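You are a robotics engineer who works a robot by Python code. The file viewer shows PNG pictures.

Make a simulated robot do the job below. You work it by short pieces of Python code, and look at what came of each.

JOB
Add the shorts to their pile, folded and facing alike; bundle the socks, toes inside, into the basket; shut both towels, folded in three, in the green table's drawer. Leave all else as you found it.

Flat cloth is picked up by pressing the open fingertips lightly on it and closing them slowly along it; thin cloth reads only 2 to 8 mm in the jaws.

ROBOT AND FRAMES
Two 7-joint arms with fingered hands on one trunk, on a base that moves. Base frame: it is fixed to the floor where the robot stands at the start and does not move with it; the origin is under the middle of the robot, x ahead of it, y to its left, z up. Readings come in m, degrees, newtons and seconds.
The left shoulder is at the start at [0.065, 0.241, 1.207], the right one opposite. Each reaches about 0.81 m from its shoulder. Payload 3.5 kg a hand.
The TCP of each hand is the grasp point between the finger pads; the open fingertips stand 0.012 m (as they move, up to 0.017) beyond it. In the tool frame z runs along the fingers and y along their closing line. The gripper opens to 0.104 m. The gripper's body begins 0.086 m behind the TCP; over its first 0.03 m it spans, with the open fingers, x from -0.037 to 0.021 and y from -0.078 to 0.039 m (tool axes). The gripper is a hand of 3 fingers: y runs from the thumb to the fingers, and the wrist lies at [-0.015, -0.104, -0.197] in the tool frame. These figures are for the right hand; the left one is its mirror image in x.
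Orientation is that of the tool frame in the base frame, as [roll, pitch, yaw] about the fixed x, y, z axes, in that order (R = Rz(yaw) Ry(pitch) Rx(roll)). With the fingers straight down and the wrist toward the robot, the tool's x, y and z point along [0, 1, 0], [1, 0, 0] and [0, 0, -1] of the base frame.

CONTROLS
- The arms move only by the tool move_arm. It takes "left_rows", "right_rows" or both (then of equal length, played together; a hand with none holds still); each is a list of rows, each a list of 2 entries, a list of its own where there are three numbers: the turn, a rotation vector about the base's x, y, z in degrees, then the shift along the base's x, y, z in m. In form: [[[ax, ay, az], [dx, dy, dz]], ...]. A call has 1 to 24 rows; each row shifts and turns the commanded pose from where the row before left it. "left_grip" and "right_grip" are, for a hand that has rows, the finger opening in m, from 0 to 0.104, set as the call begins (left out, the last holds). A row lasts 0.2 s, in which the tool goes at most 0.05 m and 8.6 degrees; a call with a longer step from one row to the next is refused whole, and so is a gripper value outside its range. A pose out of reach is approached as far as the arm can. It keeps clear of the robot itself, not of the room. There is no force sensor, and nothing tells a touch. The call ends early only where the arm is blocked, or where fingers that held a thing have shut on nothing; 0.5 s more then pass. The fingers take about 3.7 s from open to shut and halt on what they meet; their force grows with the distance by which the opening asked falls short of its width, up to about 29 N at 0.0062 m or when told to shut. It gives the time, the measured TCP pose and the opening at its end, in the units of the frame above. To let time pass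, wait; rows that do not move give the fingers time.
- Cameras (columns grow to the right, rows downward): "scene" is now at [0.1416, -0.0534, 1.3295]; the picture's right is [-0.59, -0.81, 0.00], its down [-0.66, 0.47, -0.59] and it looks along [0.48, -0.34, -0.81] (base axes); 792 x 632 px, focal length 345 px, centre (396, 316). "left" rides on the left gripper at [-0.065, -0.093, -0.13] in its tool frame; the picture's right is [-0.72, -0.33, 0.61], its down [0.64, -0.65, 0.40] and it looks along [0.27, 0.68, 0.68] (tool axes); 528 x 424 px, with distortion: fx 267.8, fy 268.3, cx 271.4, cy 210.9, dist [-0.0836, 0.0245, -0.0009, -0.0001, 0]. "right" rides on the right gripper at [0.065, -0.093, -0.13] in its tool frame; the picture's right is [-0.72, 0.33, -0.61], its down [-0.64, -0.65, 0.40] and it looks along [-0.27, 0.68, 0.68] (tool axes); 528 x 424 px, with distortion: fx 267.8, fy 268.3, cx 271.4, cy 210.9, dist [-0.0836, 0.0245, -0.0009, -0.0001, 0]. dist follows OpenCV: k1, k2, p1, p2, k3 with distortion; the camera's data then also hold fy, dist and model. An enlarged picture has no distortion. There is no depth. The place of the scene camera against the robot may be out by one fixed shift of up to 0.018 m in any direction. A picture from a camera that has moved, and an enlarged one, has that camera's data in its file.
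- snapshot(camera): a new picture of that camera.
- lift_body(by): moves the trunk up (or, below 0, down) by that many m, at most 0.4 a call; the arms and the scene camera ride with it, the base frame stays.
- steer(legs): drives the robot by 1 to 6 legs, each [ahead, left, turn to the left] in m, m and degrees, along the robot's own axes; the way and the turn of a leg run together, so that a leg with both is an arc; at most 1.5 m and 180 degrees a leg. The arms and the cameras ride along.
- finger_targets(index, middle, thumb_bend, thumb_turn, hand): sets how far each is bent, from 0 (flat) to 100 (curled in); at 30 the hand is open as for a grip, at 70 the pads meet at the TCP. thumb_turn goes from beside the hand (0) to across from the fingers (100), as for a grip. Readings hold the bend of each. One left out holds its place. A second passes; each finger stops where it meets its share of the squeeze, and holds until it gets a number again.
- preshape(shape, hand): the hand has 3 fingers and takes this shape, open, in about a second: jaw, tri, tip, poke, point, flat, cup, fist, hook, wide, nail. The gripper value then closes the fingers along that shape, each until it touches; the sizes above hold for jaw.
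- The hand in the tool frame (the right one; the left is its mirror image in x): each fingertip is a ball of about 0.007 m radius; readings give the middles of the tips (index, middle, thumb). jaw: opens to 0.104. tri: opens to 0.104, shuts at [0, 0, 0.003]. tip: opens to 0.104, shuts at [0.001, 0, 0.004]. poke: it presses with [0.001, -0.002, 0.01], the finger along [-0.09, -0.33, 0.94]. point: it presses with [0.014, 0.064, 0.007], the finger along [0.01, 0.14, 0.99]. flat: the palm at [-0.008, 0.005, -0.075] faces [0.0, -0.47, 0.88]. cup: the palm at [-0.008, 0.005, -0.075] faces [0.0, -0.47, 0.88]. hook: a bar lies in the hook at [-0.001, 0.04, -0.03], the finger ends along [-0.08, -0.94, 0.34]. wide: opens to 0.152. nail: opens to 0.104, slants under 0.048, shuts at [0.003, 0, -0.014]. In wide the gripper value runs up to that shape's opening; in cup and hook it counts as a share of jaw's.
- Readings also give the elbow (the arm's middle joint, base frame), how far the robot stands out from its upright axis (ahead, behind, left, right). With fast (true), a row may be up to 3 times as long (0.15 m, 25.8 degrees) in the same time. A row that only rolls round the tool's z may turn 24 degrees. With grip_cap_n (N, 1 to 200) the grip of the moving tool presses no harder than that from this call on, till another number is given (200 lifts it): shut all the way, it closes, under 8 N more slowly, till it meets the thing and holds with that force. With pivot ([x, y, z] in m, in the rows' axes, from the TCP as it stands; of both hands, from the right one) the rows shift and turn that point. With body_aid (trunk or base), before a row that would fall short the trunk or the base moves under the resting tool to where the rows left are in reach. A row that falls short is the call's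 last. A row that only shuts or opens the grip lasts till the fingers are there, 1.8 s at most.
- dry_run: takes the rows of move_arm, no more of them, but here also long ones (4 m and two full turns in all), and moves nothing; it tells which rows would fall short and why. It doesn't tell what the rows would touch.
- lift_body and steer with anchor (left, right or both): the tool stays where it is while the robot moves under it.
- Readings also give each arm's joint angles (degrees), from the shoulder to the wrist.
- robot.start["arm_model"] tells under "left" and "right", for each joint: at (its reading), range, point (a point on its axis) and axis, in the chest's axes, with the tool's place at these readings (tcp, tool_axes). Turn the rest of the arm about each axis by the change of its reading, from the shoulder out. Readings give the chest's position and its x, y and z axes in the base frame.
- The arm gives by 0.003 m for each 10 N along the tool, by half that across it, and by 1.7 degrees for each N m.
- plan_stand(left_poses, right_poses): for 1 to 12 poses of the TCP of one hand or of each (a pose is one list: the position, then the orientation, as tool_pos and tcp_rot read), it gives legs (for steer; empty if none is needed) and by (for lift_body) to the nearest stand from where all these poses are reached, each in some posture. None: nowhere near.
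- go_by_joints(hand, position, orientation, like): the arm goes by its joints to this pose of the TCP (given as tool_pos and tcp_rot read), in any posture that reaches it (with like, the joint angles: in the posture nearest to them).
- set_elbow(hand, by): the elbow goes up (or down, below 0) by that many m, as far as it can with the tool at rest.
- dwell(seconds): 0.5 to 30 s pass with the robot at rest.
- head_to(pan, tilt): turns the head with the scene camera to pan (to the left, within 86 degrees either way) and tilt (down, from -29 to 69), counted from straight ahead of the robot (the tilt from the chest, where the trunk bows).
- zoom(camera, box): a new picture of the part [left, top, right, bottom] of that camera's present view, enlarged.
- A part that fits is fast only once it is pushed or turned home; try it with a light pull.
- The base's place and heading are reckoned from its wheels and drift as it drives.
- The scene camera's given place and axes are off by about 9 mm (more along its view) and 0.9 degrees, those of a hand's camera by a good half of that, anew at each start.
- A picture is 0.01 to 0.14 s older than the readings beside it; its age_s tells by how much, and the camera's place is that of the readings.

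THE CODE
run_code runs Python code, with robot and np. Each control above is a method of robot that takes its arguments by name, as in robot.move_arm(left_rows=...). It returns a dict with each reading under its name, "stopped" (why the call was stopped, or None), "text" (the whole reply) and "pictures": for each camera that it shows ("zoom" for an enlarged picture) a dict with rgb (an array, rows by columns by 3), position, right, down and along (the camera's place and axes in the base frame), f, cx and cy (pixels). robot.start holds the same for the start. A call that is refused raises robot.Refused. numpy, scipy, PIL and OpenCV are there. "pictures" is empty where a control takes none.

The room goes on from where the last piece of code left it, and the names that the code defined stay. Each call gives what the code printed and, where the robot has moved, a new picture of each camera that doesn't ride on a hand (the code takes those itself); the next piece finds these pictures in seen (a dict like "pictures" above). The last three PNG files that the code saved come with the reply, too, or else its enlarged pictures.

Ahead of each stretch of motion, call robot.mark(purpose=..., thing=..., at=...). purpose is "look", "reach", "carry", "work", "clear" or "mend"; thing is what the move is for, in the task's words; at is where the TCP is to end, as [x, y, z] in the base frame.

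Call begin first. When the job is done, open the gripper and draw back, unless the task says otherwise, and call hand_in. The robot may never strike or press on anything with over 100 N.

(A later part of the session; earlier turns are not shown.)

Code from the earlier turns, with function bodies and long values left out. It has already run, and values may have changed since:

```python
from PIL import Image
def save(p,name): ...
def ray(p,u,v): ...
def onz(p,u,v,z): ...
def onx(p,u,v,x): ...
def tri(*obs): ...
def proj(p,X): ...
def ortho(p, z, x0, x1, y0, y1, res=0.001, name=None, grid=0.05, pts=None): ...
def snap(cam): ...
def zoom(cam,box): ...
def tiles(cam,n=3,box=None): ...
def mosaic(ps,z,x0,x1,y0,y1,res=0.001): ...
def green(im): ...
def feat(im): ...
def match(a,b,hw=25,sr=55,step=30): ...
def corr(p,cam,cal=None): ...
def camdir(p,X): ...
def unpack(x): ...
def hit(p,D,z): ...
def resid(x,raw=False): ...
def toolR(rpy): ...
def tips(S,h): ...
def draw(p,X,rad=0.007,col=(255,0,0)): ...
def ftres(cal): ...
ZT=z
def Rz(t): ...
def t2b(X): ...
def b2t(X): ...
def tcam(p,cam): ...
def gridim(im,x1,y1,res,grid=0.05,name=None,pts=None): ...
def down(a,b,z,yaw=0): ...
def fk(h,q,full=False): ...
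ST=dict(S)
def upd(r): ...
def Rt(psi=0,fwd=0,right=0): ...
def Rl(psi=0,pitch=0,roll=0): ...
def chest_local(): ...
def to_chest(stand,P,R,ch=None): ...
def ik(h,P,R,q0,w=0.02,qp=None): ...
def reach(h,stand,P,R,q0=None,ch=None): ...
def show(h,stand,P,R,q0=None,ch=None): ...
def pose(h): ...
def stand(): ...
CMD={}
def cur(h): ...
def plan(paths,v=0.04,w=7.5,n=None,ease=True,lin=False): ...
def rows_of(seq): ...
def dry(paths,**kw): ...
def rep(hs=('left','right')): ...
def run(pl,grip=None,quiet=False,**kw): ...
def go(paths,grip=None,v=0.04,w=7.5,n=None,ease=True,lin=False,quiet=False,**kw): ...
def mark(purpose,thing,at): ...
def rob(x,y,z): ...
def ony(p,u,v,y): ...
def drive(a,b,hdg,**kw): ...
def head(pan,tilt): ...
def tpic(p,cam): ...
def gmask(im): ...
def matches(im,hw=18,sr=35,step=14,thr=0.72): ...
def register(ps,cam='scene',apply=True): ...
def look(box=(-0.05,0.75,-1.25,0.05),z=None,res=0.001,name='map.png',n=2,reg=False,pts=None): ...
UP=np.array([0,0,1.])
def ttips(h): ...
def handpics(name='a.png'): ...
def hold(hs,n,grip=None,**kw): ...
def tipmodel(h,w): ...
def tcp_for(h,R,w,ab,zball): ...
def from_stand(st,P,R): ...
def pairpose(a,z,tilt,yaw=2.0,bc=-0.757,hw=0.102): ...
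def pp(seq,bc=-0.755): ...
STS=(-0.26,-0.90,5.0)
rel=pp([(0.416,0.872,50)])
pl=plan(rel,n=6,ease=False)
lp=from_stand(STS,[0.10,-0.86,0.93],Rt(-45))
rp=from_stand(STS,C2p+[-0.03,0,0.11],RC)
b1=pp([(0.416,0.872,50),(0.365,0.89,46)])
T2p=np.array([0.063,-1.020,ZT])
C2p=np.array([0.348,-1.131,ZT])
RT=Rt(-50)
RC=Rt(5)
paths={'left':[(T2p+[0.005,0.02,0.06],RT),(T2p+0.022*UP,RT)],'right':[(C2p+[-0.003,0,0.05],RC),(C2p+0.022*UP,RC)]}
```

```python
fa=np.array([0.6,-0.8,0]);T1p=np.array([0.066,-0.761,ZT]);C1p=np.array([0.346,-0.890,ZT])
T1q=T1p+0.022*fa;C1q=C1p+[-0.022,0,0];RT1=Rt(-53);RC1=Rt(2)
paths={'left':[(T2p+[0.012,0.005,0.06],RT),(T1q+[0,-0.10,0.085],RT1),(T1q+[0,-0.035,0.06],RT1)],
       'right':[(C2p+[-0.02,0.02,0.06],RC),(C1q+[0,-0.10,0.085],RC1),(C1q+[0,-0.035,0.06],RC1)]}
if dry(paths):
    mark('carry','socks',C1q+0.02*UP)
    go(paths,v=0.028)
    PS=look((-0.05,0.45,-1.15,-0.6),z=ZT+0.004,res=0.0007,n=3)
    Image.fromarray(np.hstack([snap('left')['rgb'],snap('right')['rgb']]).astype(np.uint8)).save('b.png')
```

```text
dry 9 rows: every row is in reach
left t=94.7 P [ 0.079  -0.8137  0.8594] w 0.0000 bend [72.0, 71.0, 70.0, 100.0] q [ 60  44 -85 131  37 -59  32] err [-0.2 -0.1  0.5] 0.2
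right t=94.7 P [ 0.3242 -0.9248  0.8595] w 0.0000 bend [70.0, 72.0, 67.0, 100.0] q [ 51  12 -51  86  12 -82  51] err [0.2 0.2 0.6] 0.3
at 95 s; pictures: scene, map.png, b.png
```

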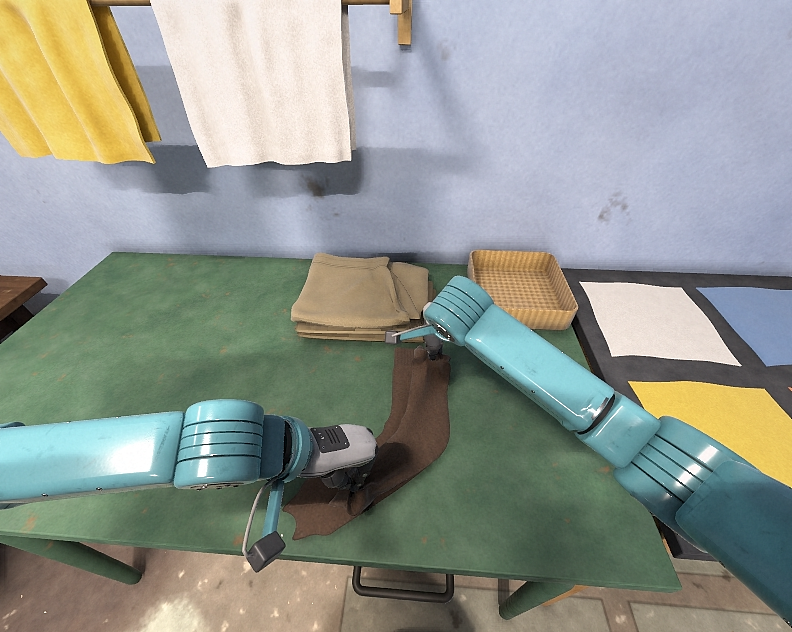

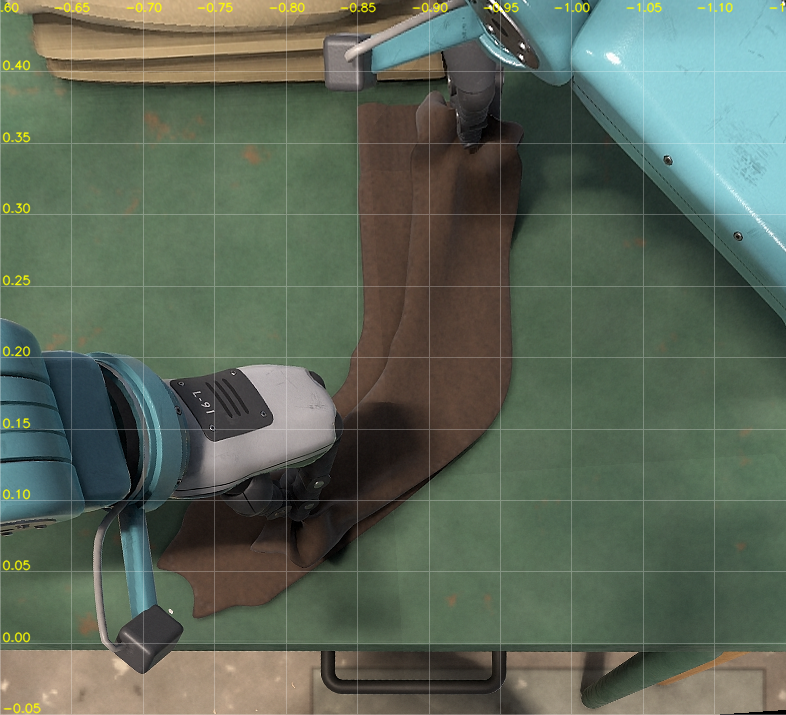

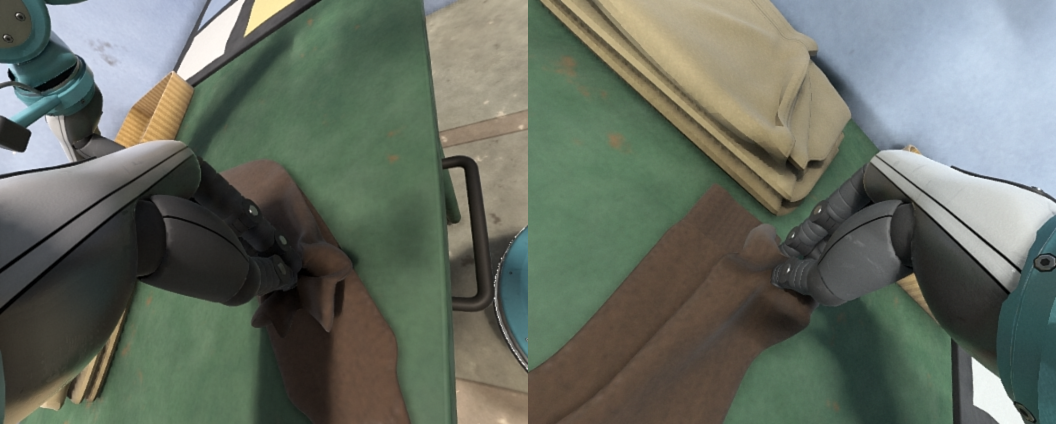

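```python
go({'left':[(T1q+0.022*UP,RT1)],'right':[(C1q+0.022*UP,RC1)]},v=0.016,quiet=True)
go({'left':[(T1p+0.023*UP,RT1)],'right':[(C1p+[-0.004,0,0.023],RC1)]},grip={'left':0.052,'right':0.045},n=9,ease=False)
PS=look((-0.05,0.45,-1.15,-0.6),z=ZT+0.006,res=0.0007,n=3)
handpics('b.png')
```

```text
left t=98.4 P [ 0.0658 -0.7607  0.8218] w 0.0514 bend [50.0, 50.0, 51.0, 100.0] q [ 55  54 -87 130  35 -48  27] err [-0.2  0.3 -0.1] 0.3
right t=98.4 P [ 0.3419 -0.8902  0.822 ] w 0.0444 bend [52.0, 53.0, 54.0, 100.0] q [ 52   5 -53  70   8 -73  52] err [-0.1 -0.2  0.1] 0.3
at 98 s; pictures: scene, map.png, b.png
```

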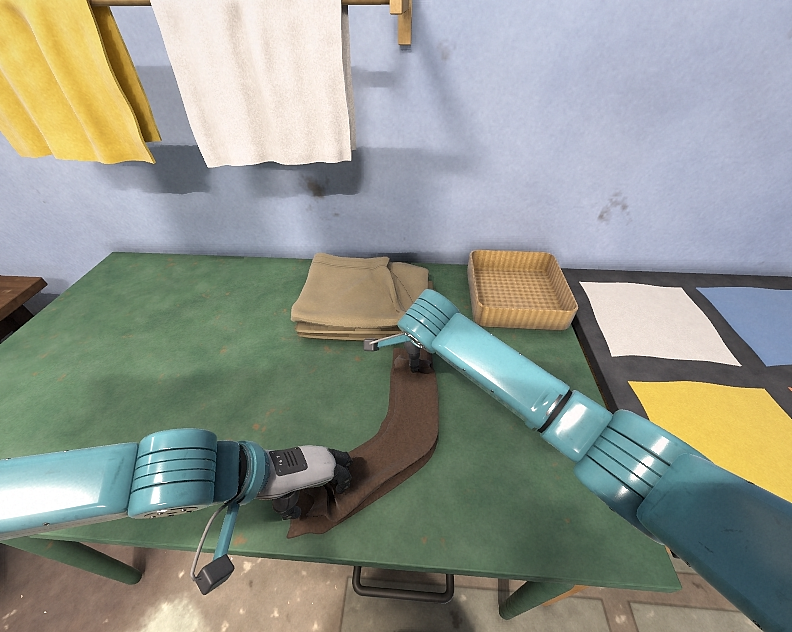

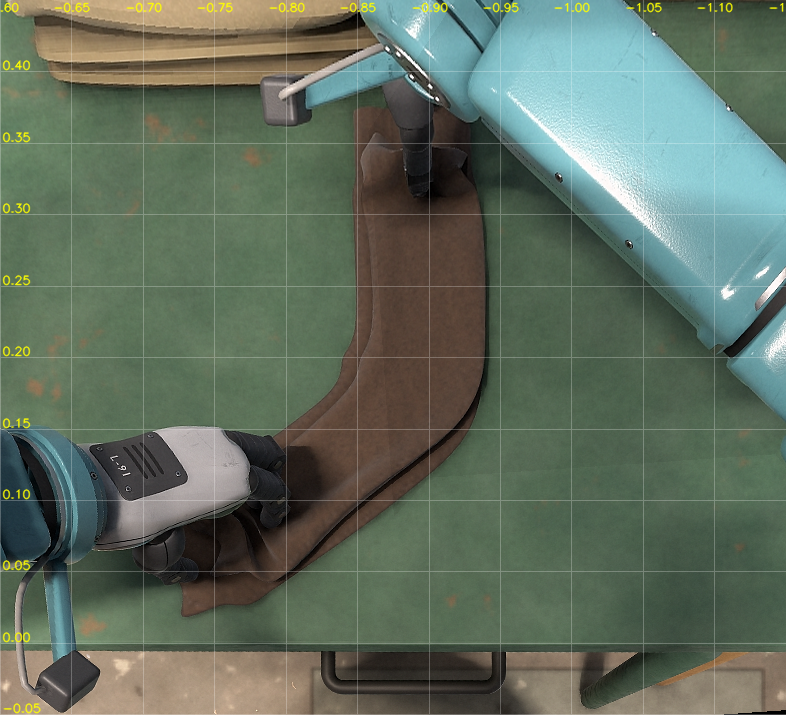

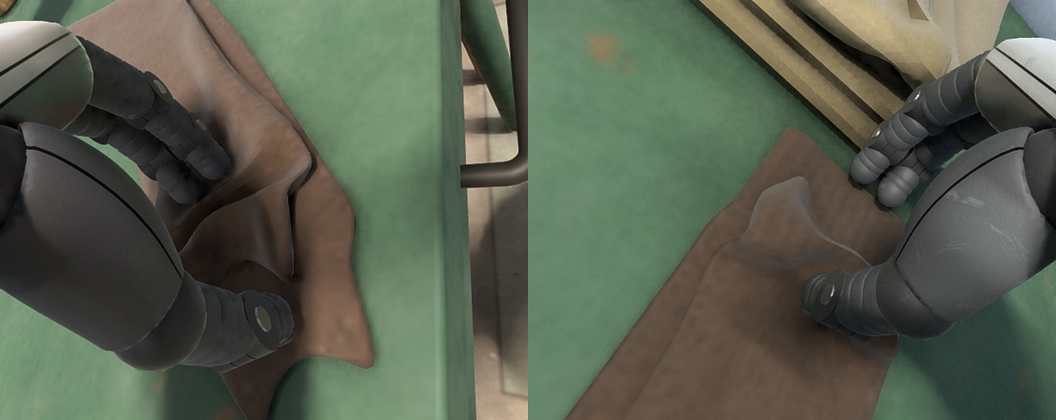

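```python
mark('reach','socks',T1p+0.014*UP)
RW_=np.array([0.33,-1.03,0.90])
go({'left':[(T1p+0.018*UP,RT1),(T1p+0.0135*UP,RT1)],'right':[(C1p+[-0.006,-0.01,0.06],RC1),(RW_,Rt(8))]},v=0.035,quiet=True)
T1r=T1p+0.016*fa
go({'left':[(T1r+0.0135*UP,RT1)]},grip={'left':0},n=11,ease=False)
print(ST['left_fingertips'])
mark('work','socks',[0.16,-0.865,0.84])
go({'left':[(T1r+0.04*UP+0.004*fa,RT1),(T1r+0.075*UP+0.035*fa,RT1)]},v=0.02)
PS=look((-0.05,0.45,-1.15,-0.6),z=ZT+0.006,res=0.0007,n=3)
Image.fromarray(np.hstack([snap('left')['rgb'],snap('right')['rgb']]).astype(np.uint8)).save('b.png')
```

```text
left t=103.0 P [ 0.0763 -0.7757  0.8153] w 0.0000 bend [69.0, 71.0, 69.0, 100.0] q [ 56  51 -88 127  34 -48  28] err [ 0.7 -1.9  2.9] 0.5
[[-0.006, 0.0032, 0.004], [0.0114, 0.0015, 0.005], [-0.0003, -0.0146, 0.0043]]
left t=104.5 P [ 0.0965 -0.8021  0.8739] w 0.0000 bend [69.0, 71.0, 69.0, 100.0] q [ 64  46 -84 130  43 -58  29] err [-0.1 -0.3  0. ] 0.2
at 107 s; pictures: scene, map.png, b.png
```

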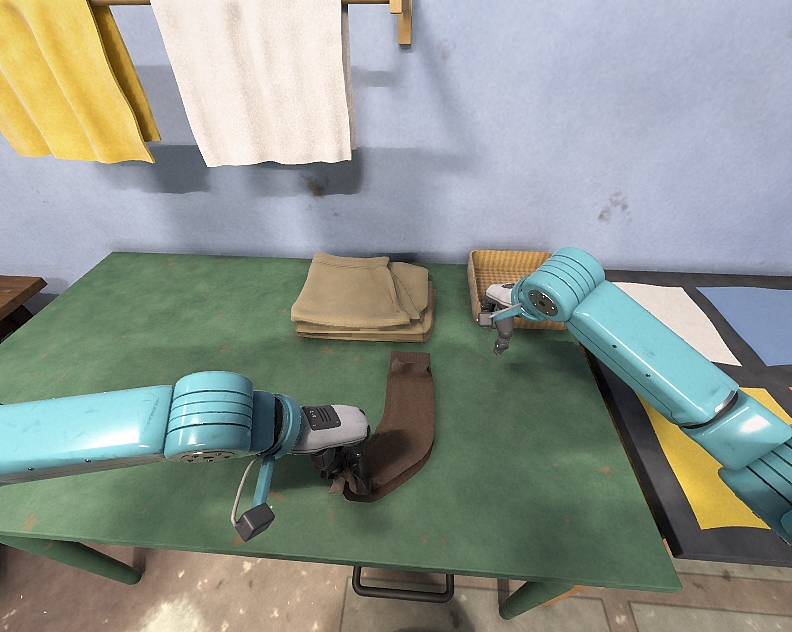

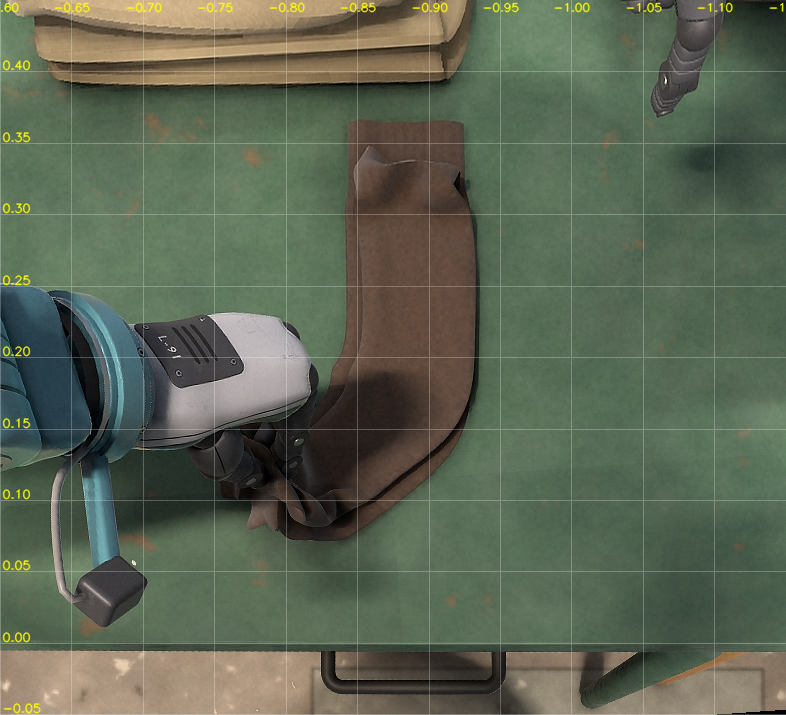

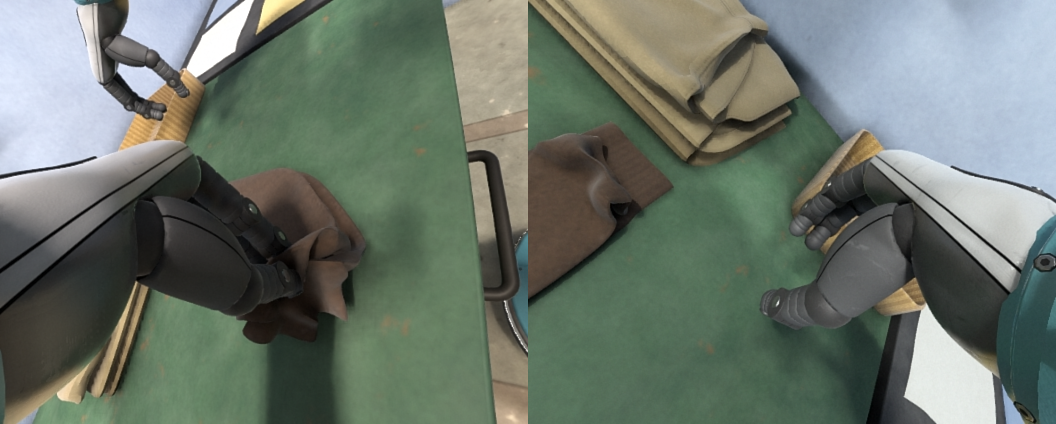

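```python
K=np.array([0.168,-0.882,ZT]);F1=K-0.028*fa+0.032*UP;RF1=Rl(-53,-22)
paths={'left':[(K-0.06*fa+0.065*UP,Rl(-53,-12)),(F1,RF1)]}
if dry(paths):
    go(paths,v=0.016,w=5)
    PS=look((-0.05,0.45,-1.15,-0.6),z=ZT+0.01,res=0.0007,n=3)
    Image.fromarray(np.hstack([snap('left')['rgb'],zoom('right',[0,100,260,309])['rgb'][:424]]).astype(np.uint8)).save('b.png')
```

```text
dry 5 rows: every row is in reach
left t=111.3 P [ 0.1507 -0.8602  0.8308] w 0.0000 bend [69.0, 71.0, 69.0, 100.0] q [ 72  16 -89  95  60 -72  22] err [-0.5 -0.6 -0.1] 0.3
at 111 s; pictures: scene, map.png, b.png
```

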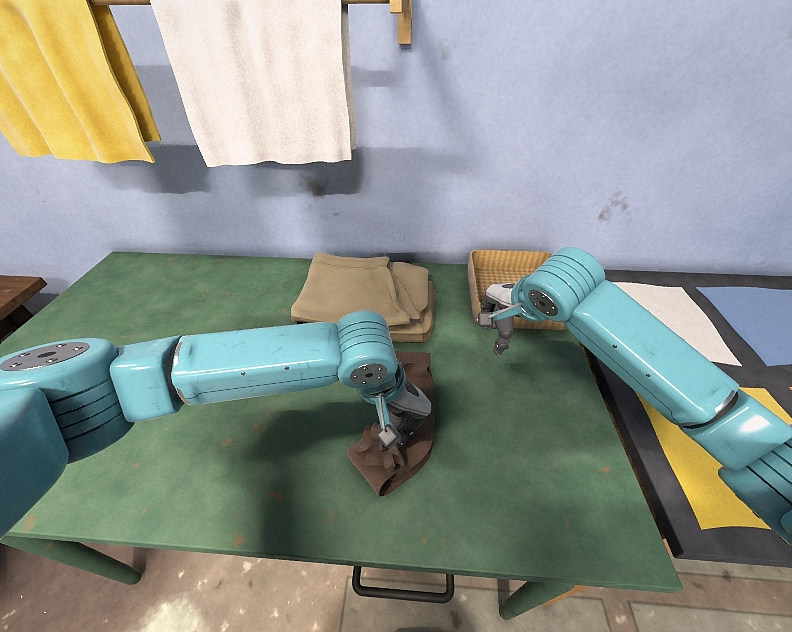

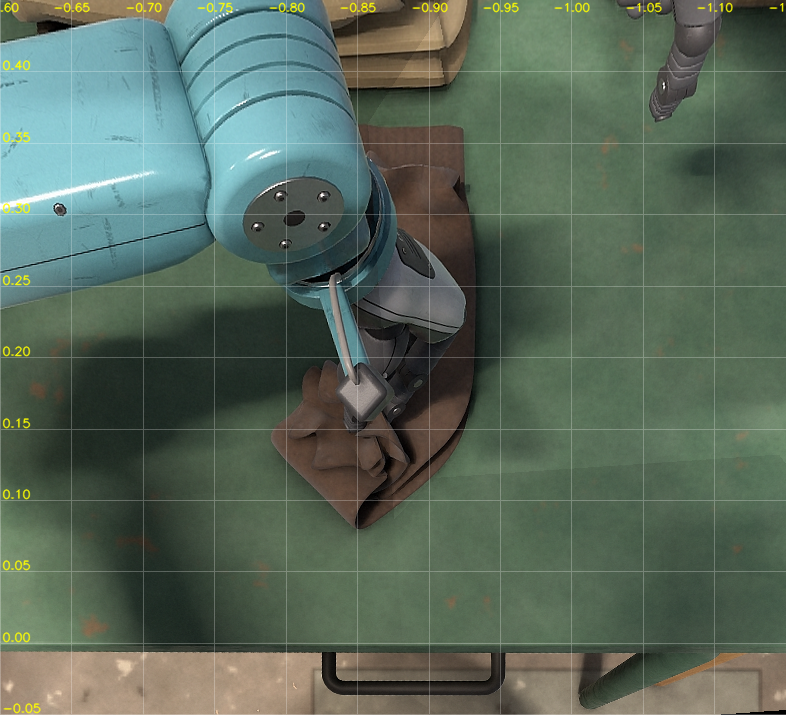

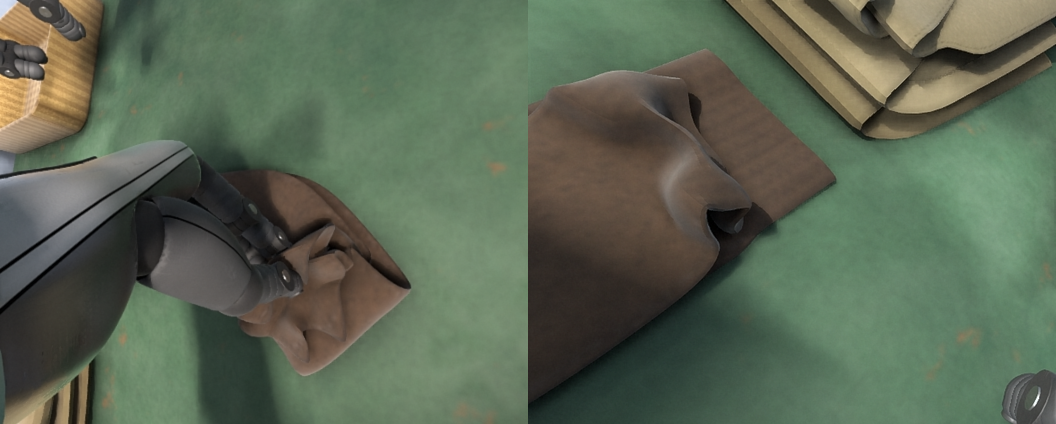

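```python
F2=F1+np.array([0.006,-0.015,-0.003])
go({'left':[(F2,RF1)]},n=2,quiet=True)
pl=plan({'left':[(F2+0.016*fa+0.012*UP,RF1)]},n=5,ease=False)
run(pl,grip={'left':0.04},quiet=True)
mark('reach','socks',[0.125,-0.835,0.815])
go({'left':[(F2+0.012*fa+0.045*UP,Rl(-53,-15)),(np.array([0.118,-0.822,ZT+0.075]),Rt(-50))]},v=0.025,w=6)
PS=look((0.0,0.40,-1.05,-0.7),z=ZT+0.01,res=0.0005,n=4)
save(zoom('left',[180,120,480,361]),'b.png')
```

```text
left t=115.5 P [ 0.118  -0.8225  0.8739] w 0.0406 bend [55.0, 54.0, 54.0, 100.0] q [ 65  40 -84 125  42 -59  33] err [-0.  -0.5  0. ] 0.2
at 115 s; pictures: scene, map.png, b.png
```

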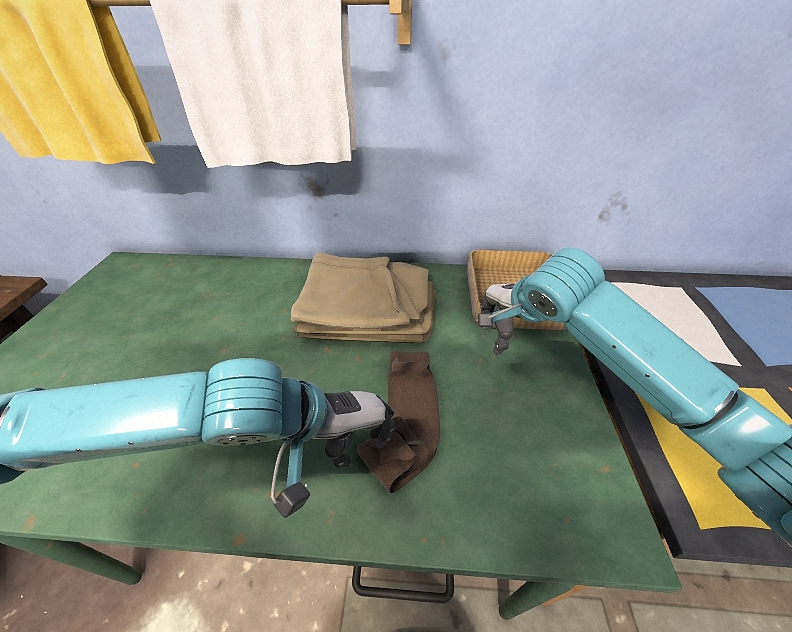

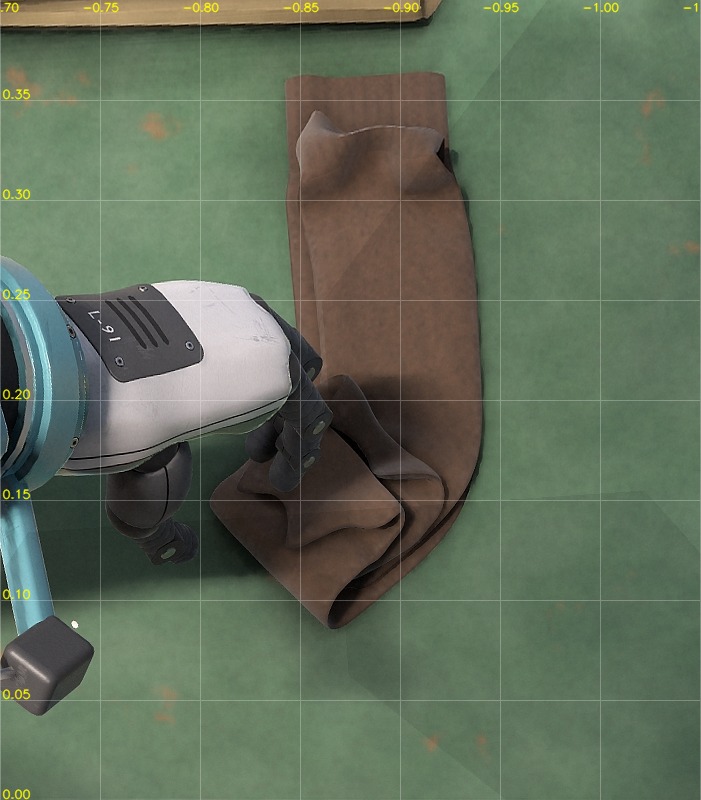

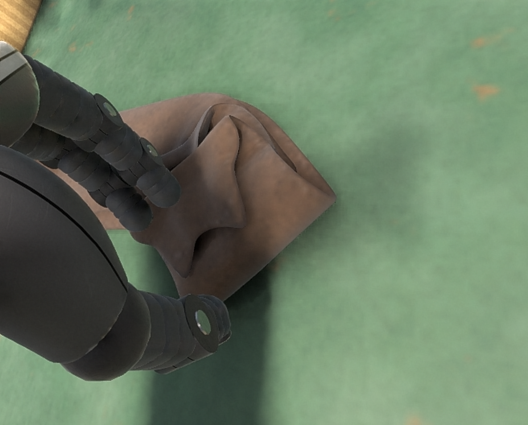

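```python
nM=np.array([0.69,-0.72,0]);Mc=np.array([0.118,-0.835,ZT]);RM=Rl(-46,5)
G=Mc+0.014*nM
go({'left':[(G+0.035*UP,RM),(G+0.0175*UP,RM)]},grip={'left':0.045},v=0.016)
print(ttips('left'))
save(zoom('left',[180,120,480,361]),'a.png')
```

```text
left t=117.2 P [ 0.1281 -0.846   0.8188] w 0.0444 bend [53.0, 54.0, 53.0, 100.0] q [ 54  36 -84 118  25 -52  39] err [ 0.5 -0.9  2.4] 0.5
[[ 0.1444 -0.871   0.817 ]
 [ 0.1566 -0.8595  0.8193]
 [ 0.1075 -0.8244  0.8127]]
at 117 s; pictures: scene, a.png
```

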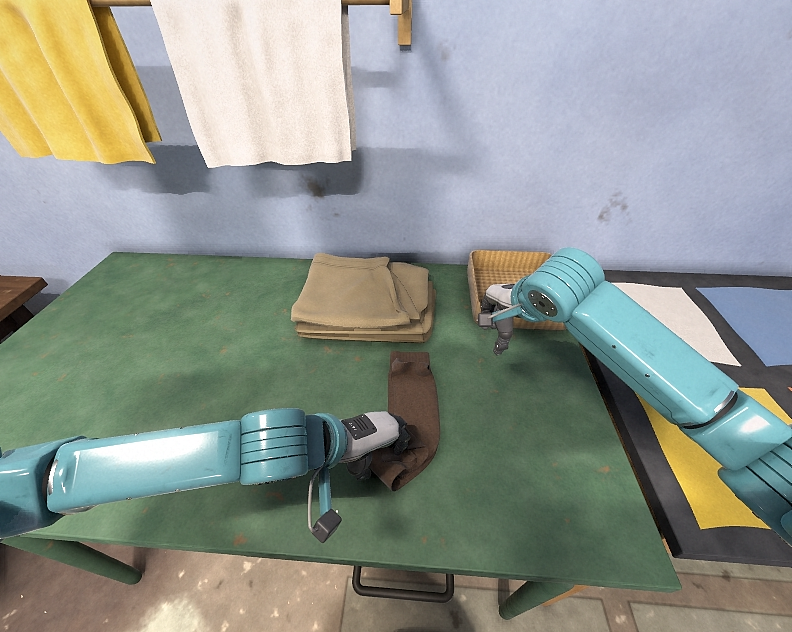

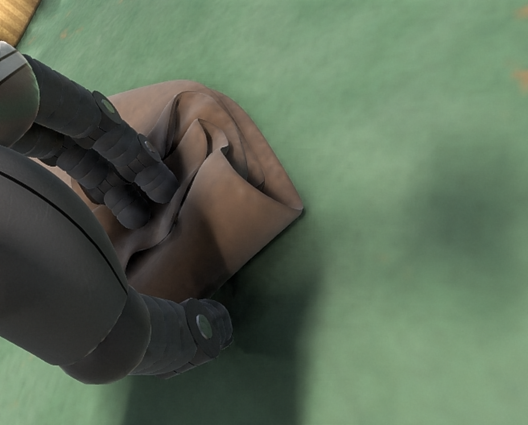

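```python
G2=G+0.012*nM
go({'left':[(G2+0.0165*UP,Rl(-46,7))]},grip={'left':0},n=10,ease=False)
print(ST['left_fingertips'])
save(zoom('left',[180,120,480,361]),'a.png')
mark('work','socks',[0.205,-0.888,0.835])
full={'left':[(G2+0.012*nM+0.045*UP,Rl(-40,-3)),(np.array([0.172,-0.878,ZT+0.055]),Rl(-25,-18)),(np.array([0.205,-0.888,ZT+0.036]),Rl(-8,-32))]}
dry(full)
go({'left':full['left'][:2]},v=0.015,w=6)
PS=look((0.0,0.40,-1.05,-0.7),z=ZT+0.01,res=0.0005,n=4)
save(zoom('left',[180,120,480,361]),'b.png')
```

```text
left t=119.6 P [ 0.136  -0.8551  0.819 ] w 0.0046 bend [70.0, 70.0, 68.0, 100.0] q [ 54  35 -84 116  24 -50  39] err [ 0.1 -1.4  3.6] 0.3
[[-0.0059, 0.0095, 0.0031], [0.0109, 0.0082, 0.0031], [-0.0006, -0.0102, 0.0033]]
dry 9 rows: every row is in reach
left t=121.8 P [ 0.1713 -0.8787  0.8535] w 0.0028 bend [70.0, 70.0, 69.0, 100.0] q [ 66  14 -79  96  47 -83  48] err [-0.7 -0.7 -0.4] 0.2
at 124 s; pictures: scene, a.png, map.png, b.png
```

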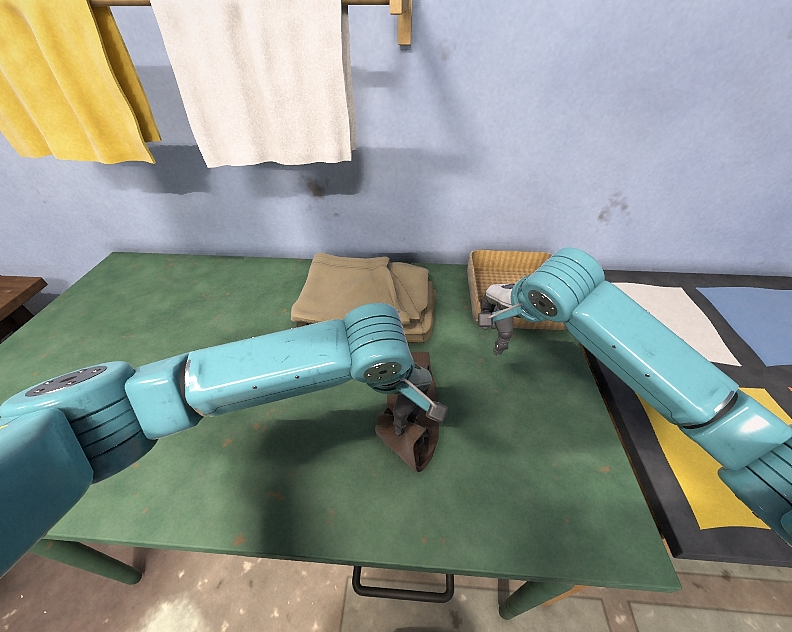

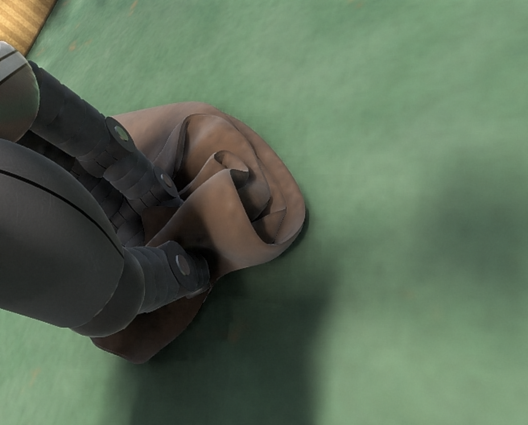

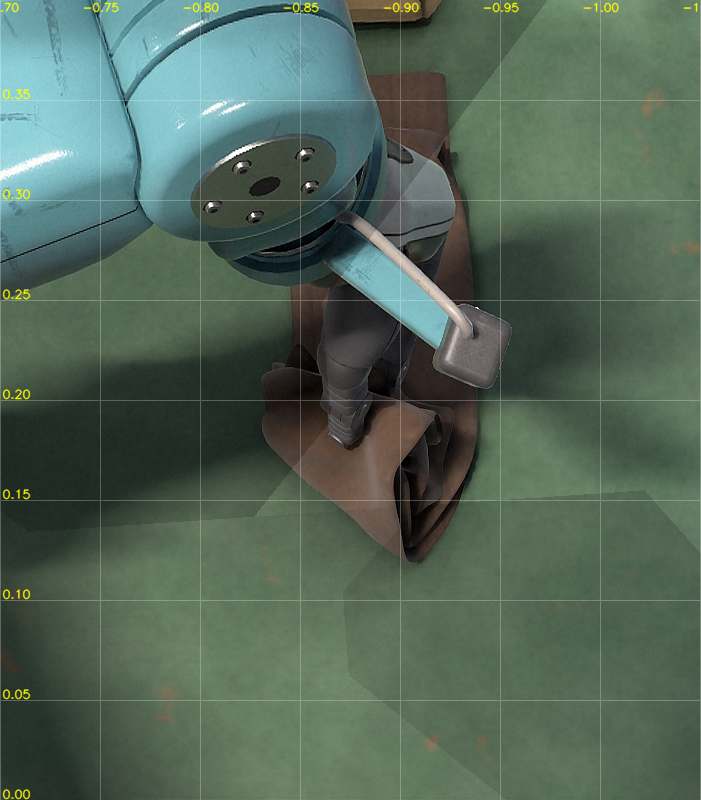

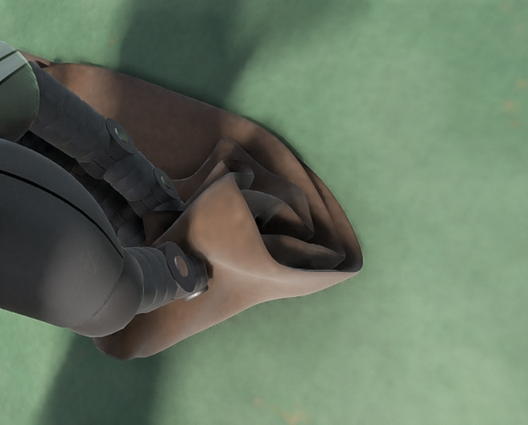

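```python
F3=np.array([0.213,-0.889,ZT+0.036]);RF3=Rl(-5,-33)
go({'left':[(F3,RF3)]},v=0.015,w=6)
save(zoom('left',[180,120,480,361]),'a.png')
pl=plan({'left':[(F3+[0.008,0,0.010],RF3)]},n=5,ease=False)
run(pl,grip={'left':0.035},quiet=True)
LW=np.array([0.20,-0.68,0.92])
paths={'left':[(F3+[0.022,0.002,0.045],Rl(-8,-28)),(F3+[0.015,0.08,0.08],Rl(-25,-12)),(LW,Rt(-45))]}
if dry(paths):
    mark('clear','socks',LW)
    go(paths,v=0.035)
PS=look((0.05,0.45,-1.05,-0.7),z=ZT+0.01,res=0.0005,n=4)
Image.fromarray(np.hstack([zoom('left',[130,0,430,241])['rgb'][:420],zoom('right',[0,100,260,309])['rgb'][:420]]).astype(np.uint8)).save('b.png')
```

```text
left t=128.6 P [ 0.2133 -0.8892  0.8339] w 0.0028 bend [70.0, 70.0, 69.0, 100.0] q [ 69  -1 -74  63  55 -87  50] err [ 0.3 -0.2 -1. ] 0.1
dry 9 rows: every row is in reach
left t=132.7 P [ 0.2005 -0.6799  0.9194] w 0.0360 bend [56.0, 56.0, 56.0, 100.0] q [ 64  56 -66 113  70 -56   3] err [ 0.5  0.1 -0.6] 0.1
at 133 s; pictures: scene, a.png, map.png, b.png
```

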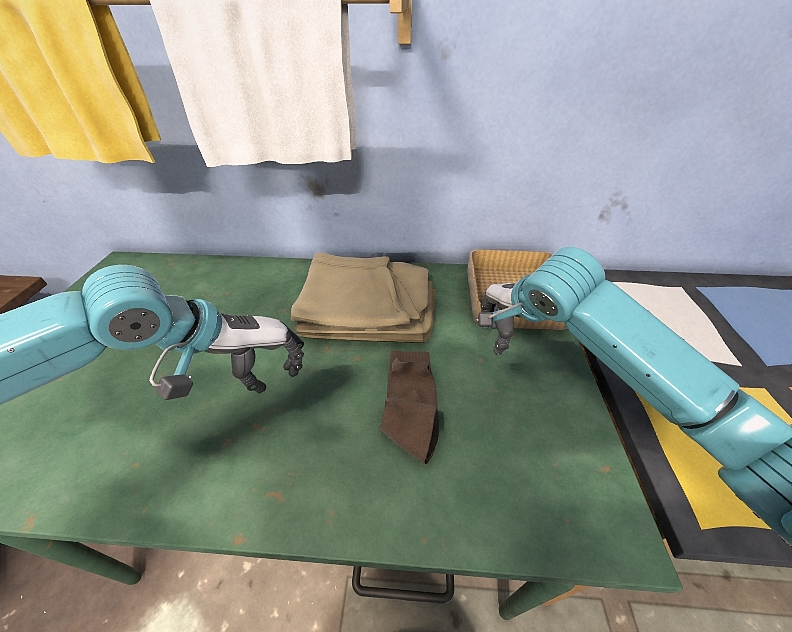

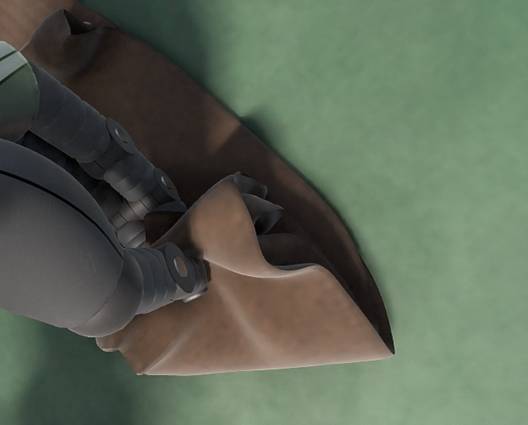

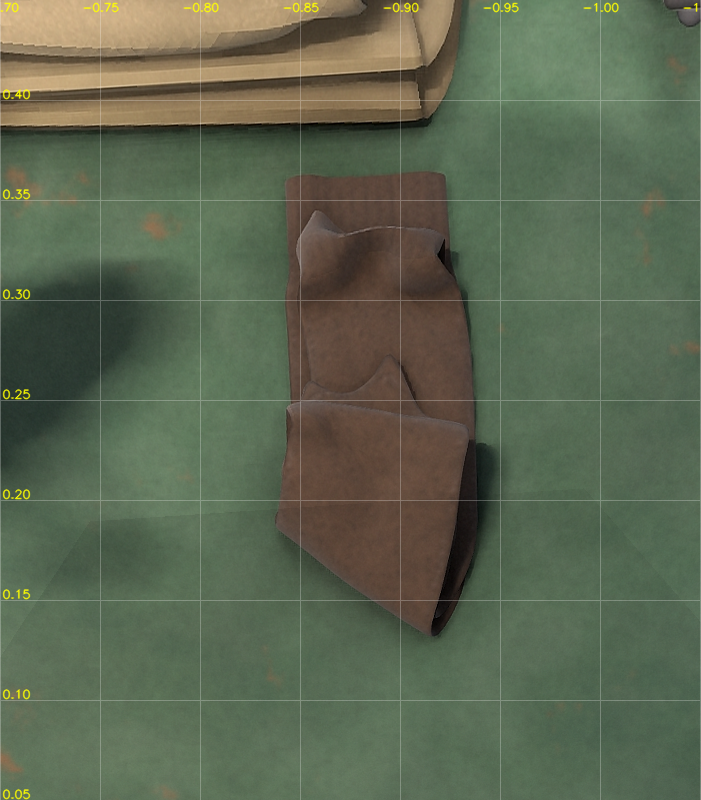

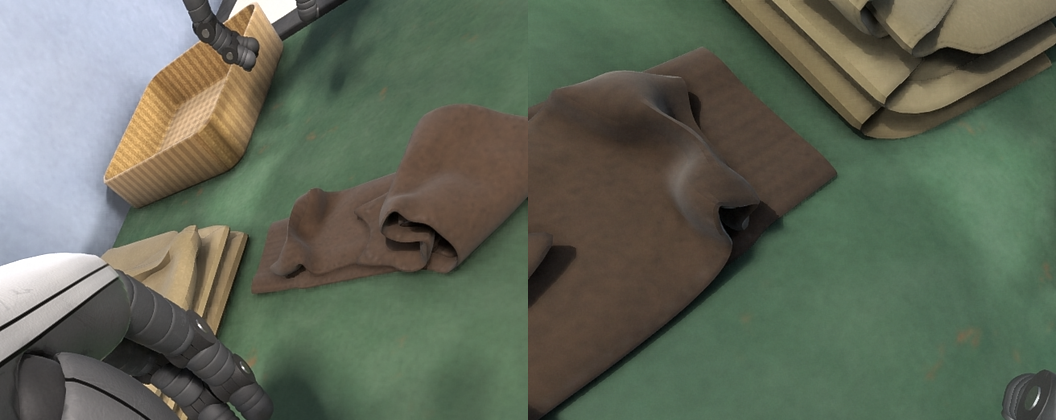

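```python
G=np.array([0.175,-0.884,ZT]);RM=Rl(-17,7);nM=Rz(np.radians(-17))@[1,0,0]
paths={'left':[(G+[-0.003,0.04,0.085],Rl(-22,4)),(G+0.05*UP,RM),(G+0.021*UP,RM)]}
if dry(paths):
    mark('reach','socks',G+0.02*UP)
    go(paths,grip={'left':0.045},v=0.03)
    print(ttips('left'))
    save(zoom('left',[180,120,480,361]),'a.png')
```

```text
dry 8 rows: every row is in reach
left t=135.2 P [ 0.176  -0.8847  0.8219] w 0.0444 bend [53.0, 53.0, 55.0, 100.0] q [ 49  19 -79 109   6 -75  63] err [ 1.  -0.7  2. ] 0.5
[[ 0.2023 -0.8986  0.8223]
 [ 0.2087 -0.8831  0.8216]
 [ 0.1492 -0.8757  0.8151]]
at 135 s; pictures: scene, a.png
```

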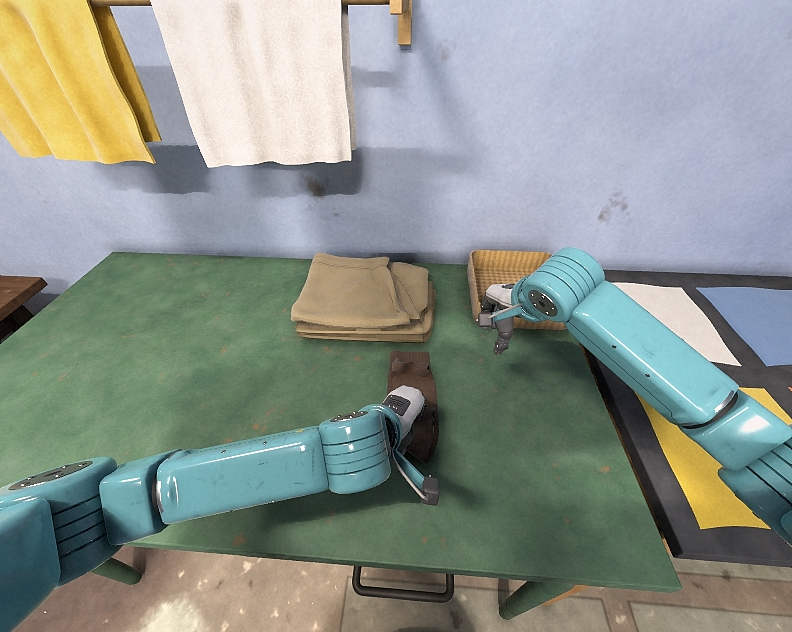

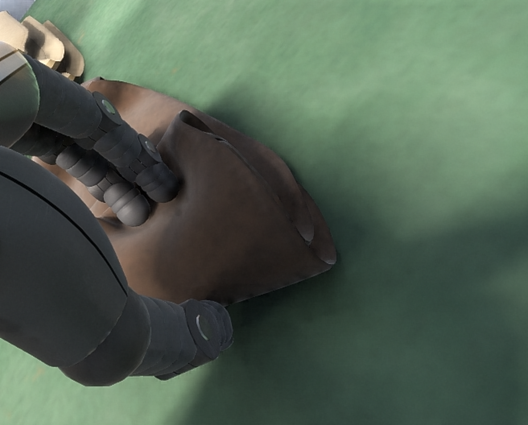

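```python
G2=G+0.011*nM
go({'left':[(G2+0.019*UP,Rl(-17,10))]},grip={'left':0},n=10,ease=False)
print(ST['left_fingertips'])
save(zoom('left',[180,120,480,361]),'a.png')
F4=np.array([0.300,-0.888,ZT+0.043]);RF4=Rl(-10,-26)
mark('work','socks',F4)
Pr,Rr_=cur('right');RW2=np.array([0.29,-1.12,0.90])
full={'left':[(G2+0.016*nM+0.052*UP,Rl(-15,0)),(np.array([0.25,-0.888,ZT+0.066]),Rl(-12,-15)),(F4,RF4)],'right':[(Pr*0.5+RW2*0.5,Rt(12)),(RW2,Rt(15)),(RW2,Rt(15))]}
if dry(full):
    go({h:q[:2] for h,q in full.items()},v=0.018,w=6)
    PS=look((0.05,0.45,-1.05,-0.7),z=ZT+0.01,res=0.0005,n=4)
    Image.fromarray(np.hstack([zoom('left',[180,120,480,361])['rgb'][:420],zoom('right',[0,20,260,229])['rgb'][:420]]).astype(np.uint8)).save('b.png')
```

```text
left t=137.9 P [ 0.1862 -0.889   0.8216] w 0.0098 bend [67.0, 67.0, 68.0, 100.0] q [ 48  19 -79 107   2 -72  64] err [ 0.7 -1.8  3.7] 0.5
[[-0.0021, 0.0116, 0.0028], [0.0112, 0.0127, 0.0033], [0.0014, -0.0072, 0.0022]]
dry 7 rows: every row is in reach
left t=140.2 P [ 0.2507 -0.8884  0.8646] w 0.0063 bend [68.0, 69.0, 69.0, 100.0] q [ 63   4 -66  78  36 -85  46] err [ 0.7 -0.4 -0.3] 0.2
right t=140.2 P [ 0.2901 -1.1204  0.9002] w 0.0444 bend [52.0, 53.0, 54.0, 100.0] q [ 40  48 -35 109  40 -72  30] err [ 0.1 -0.4  0.2] 0.4
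at 141 s; pictures: scene, a.png, map.png, b.png
```

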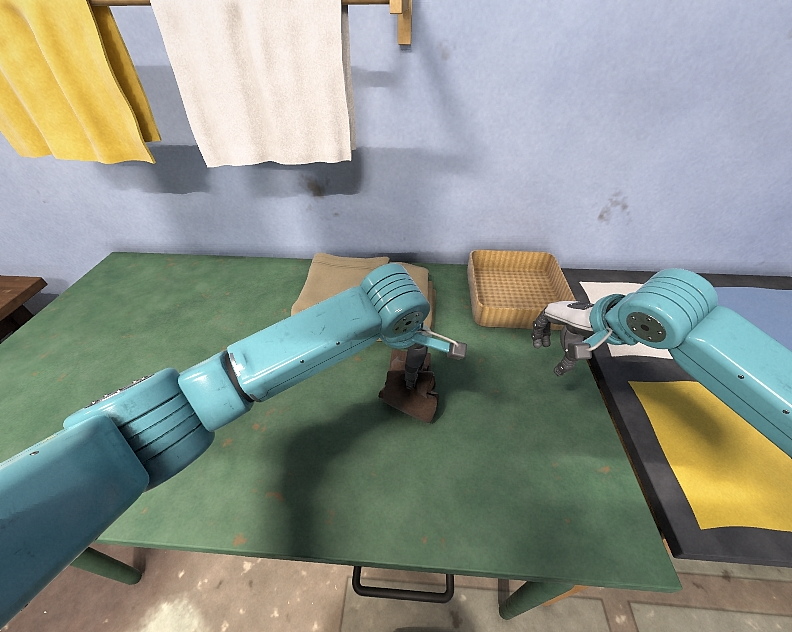

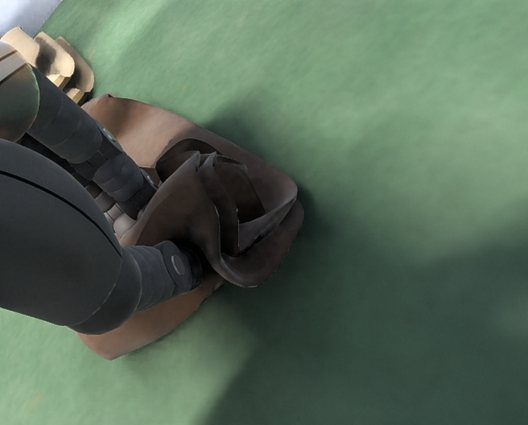

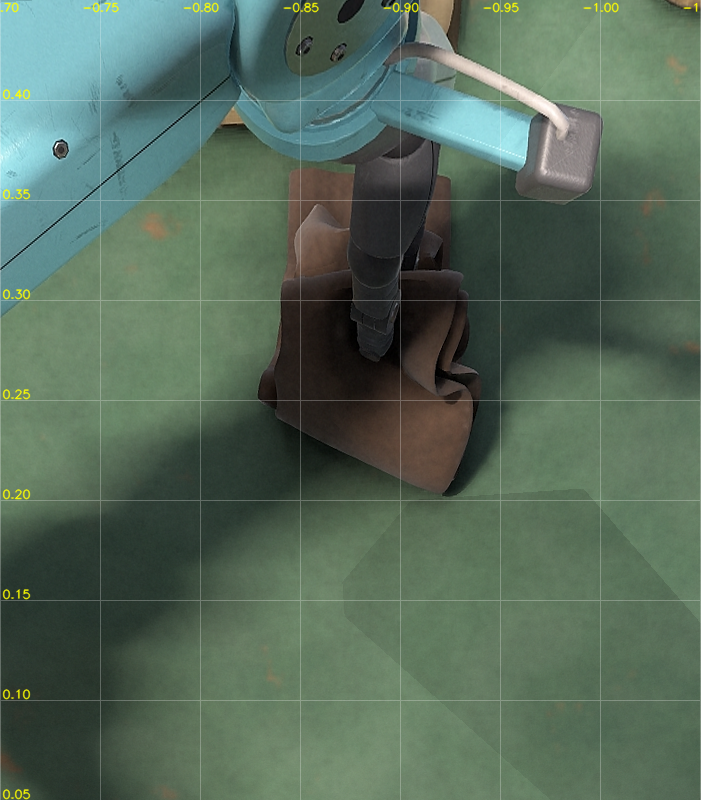

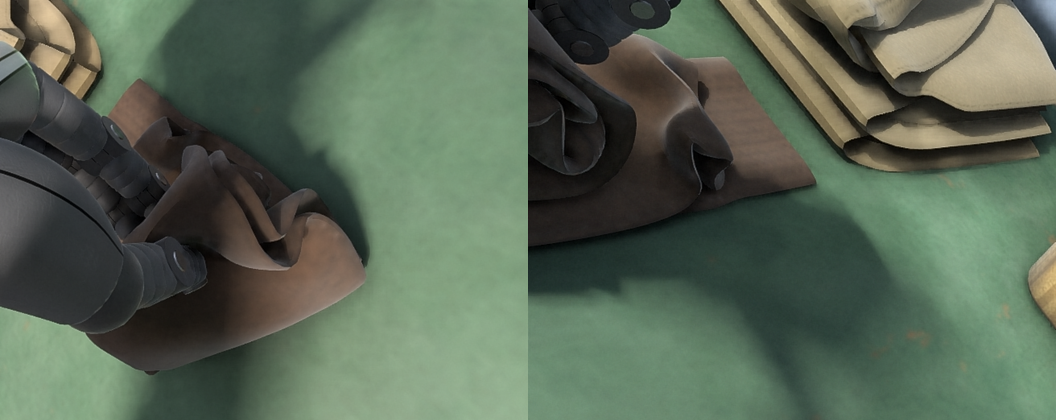

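```python
F4=np.array([0.305,-0.889,ZT+0.046])
go({'left':[(np.array([0.285,-0.889,ZT+0.058]),Rl(-11,-22)),(F4,RF4)]},v=0.015,w=6)
PS=look((0.05,0.45,-1.05,-0.7),z=ZT+0.01,res=0.0005,n=4)
Image.fromarray(np.hstack([zoom('left',[180,120,480,361])['rgb'][:420],zoom('right',[0,0,220,177])['rgb'][:420]]).astype(np.uint8)).save('b.png')
```

```text
left t=142.4 P [ 0.305  -0.8895  0.8446] w 0.0059 bend [69.0, 69.0, 69.0, 100.0] q [ 76 -15 -69  26  53 -73  26] err [ 0.  -0.5 -0.3] 0.2
at 143 s; pictures: scene, map.png, b.png
```

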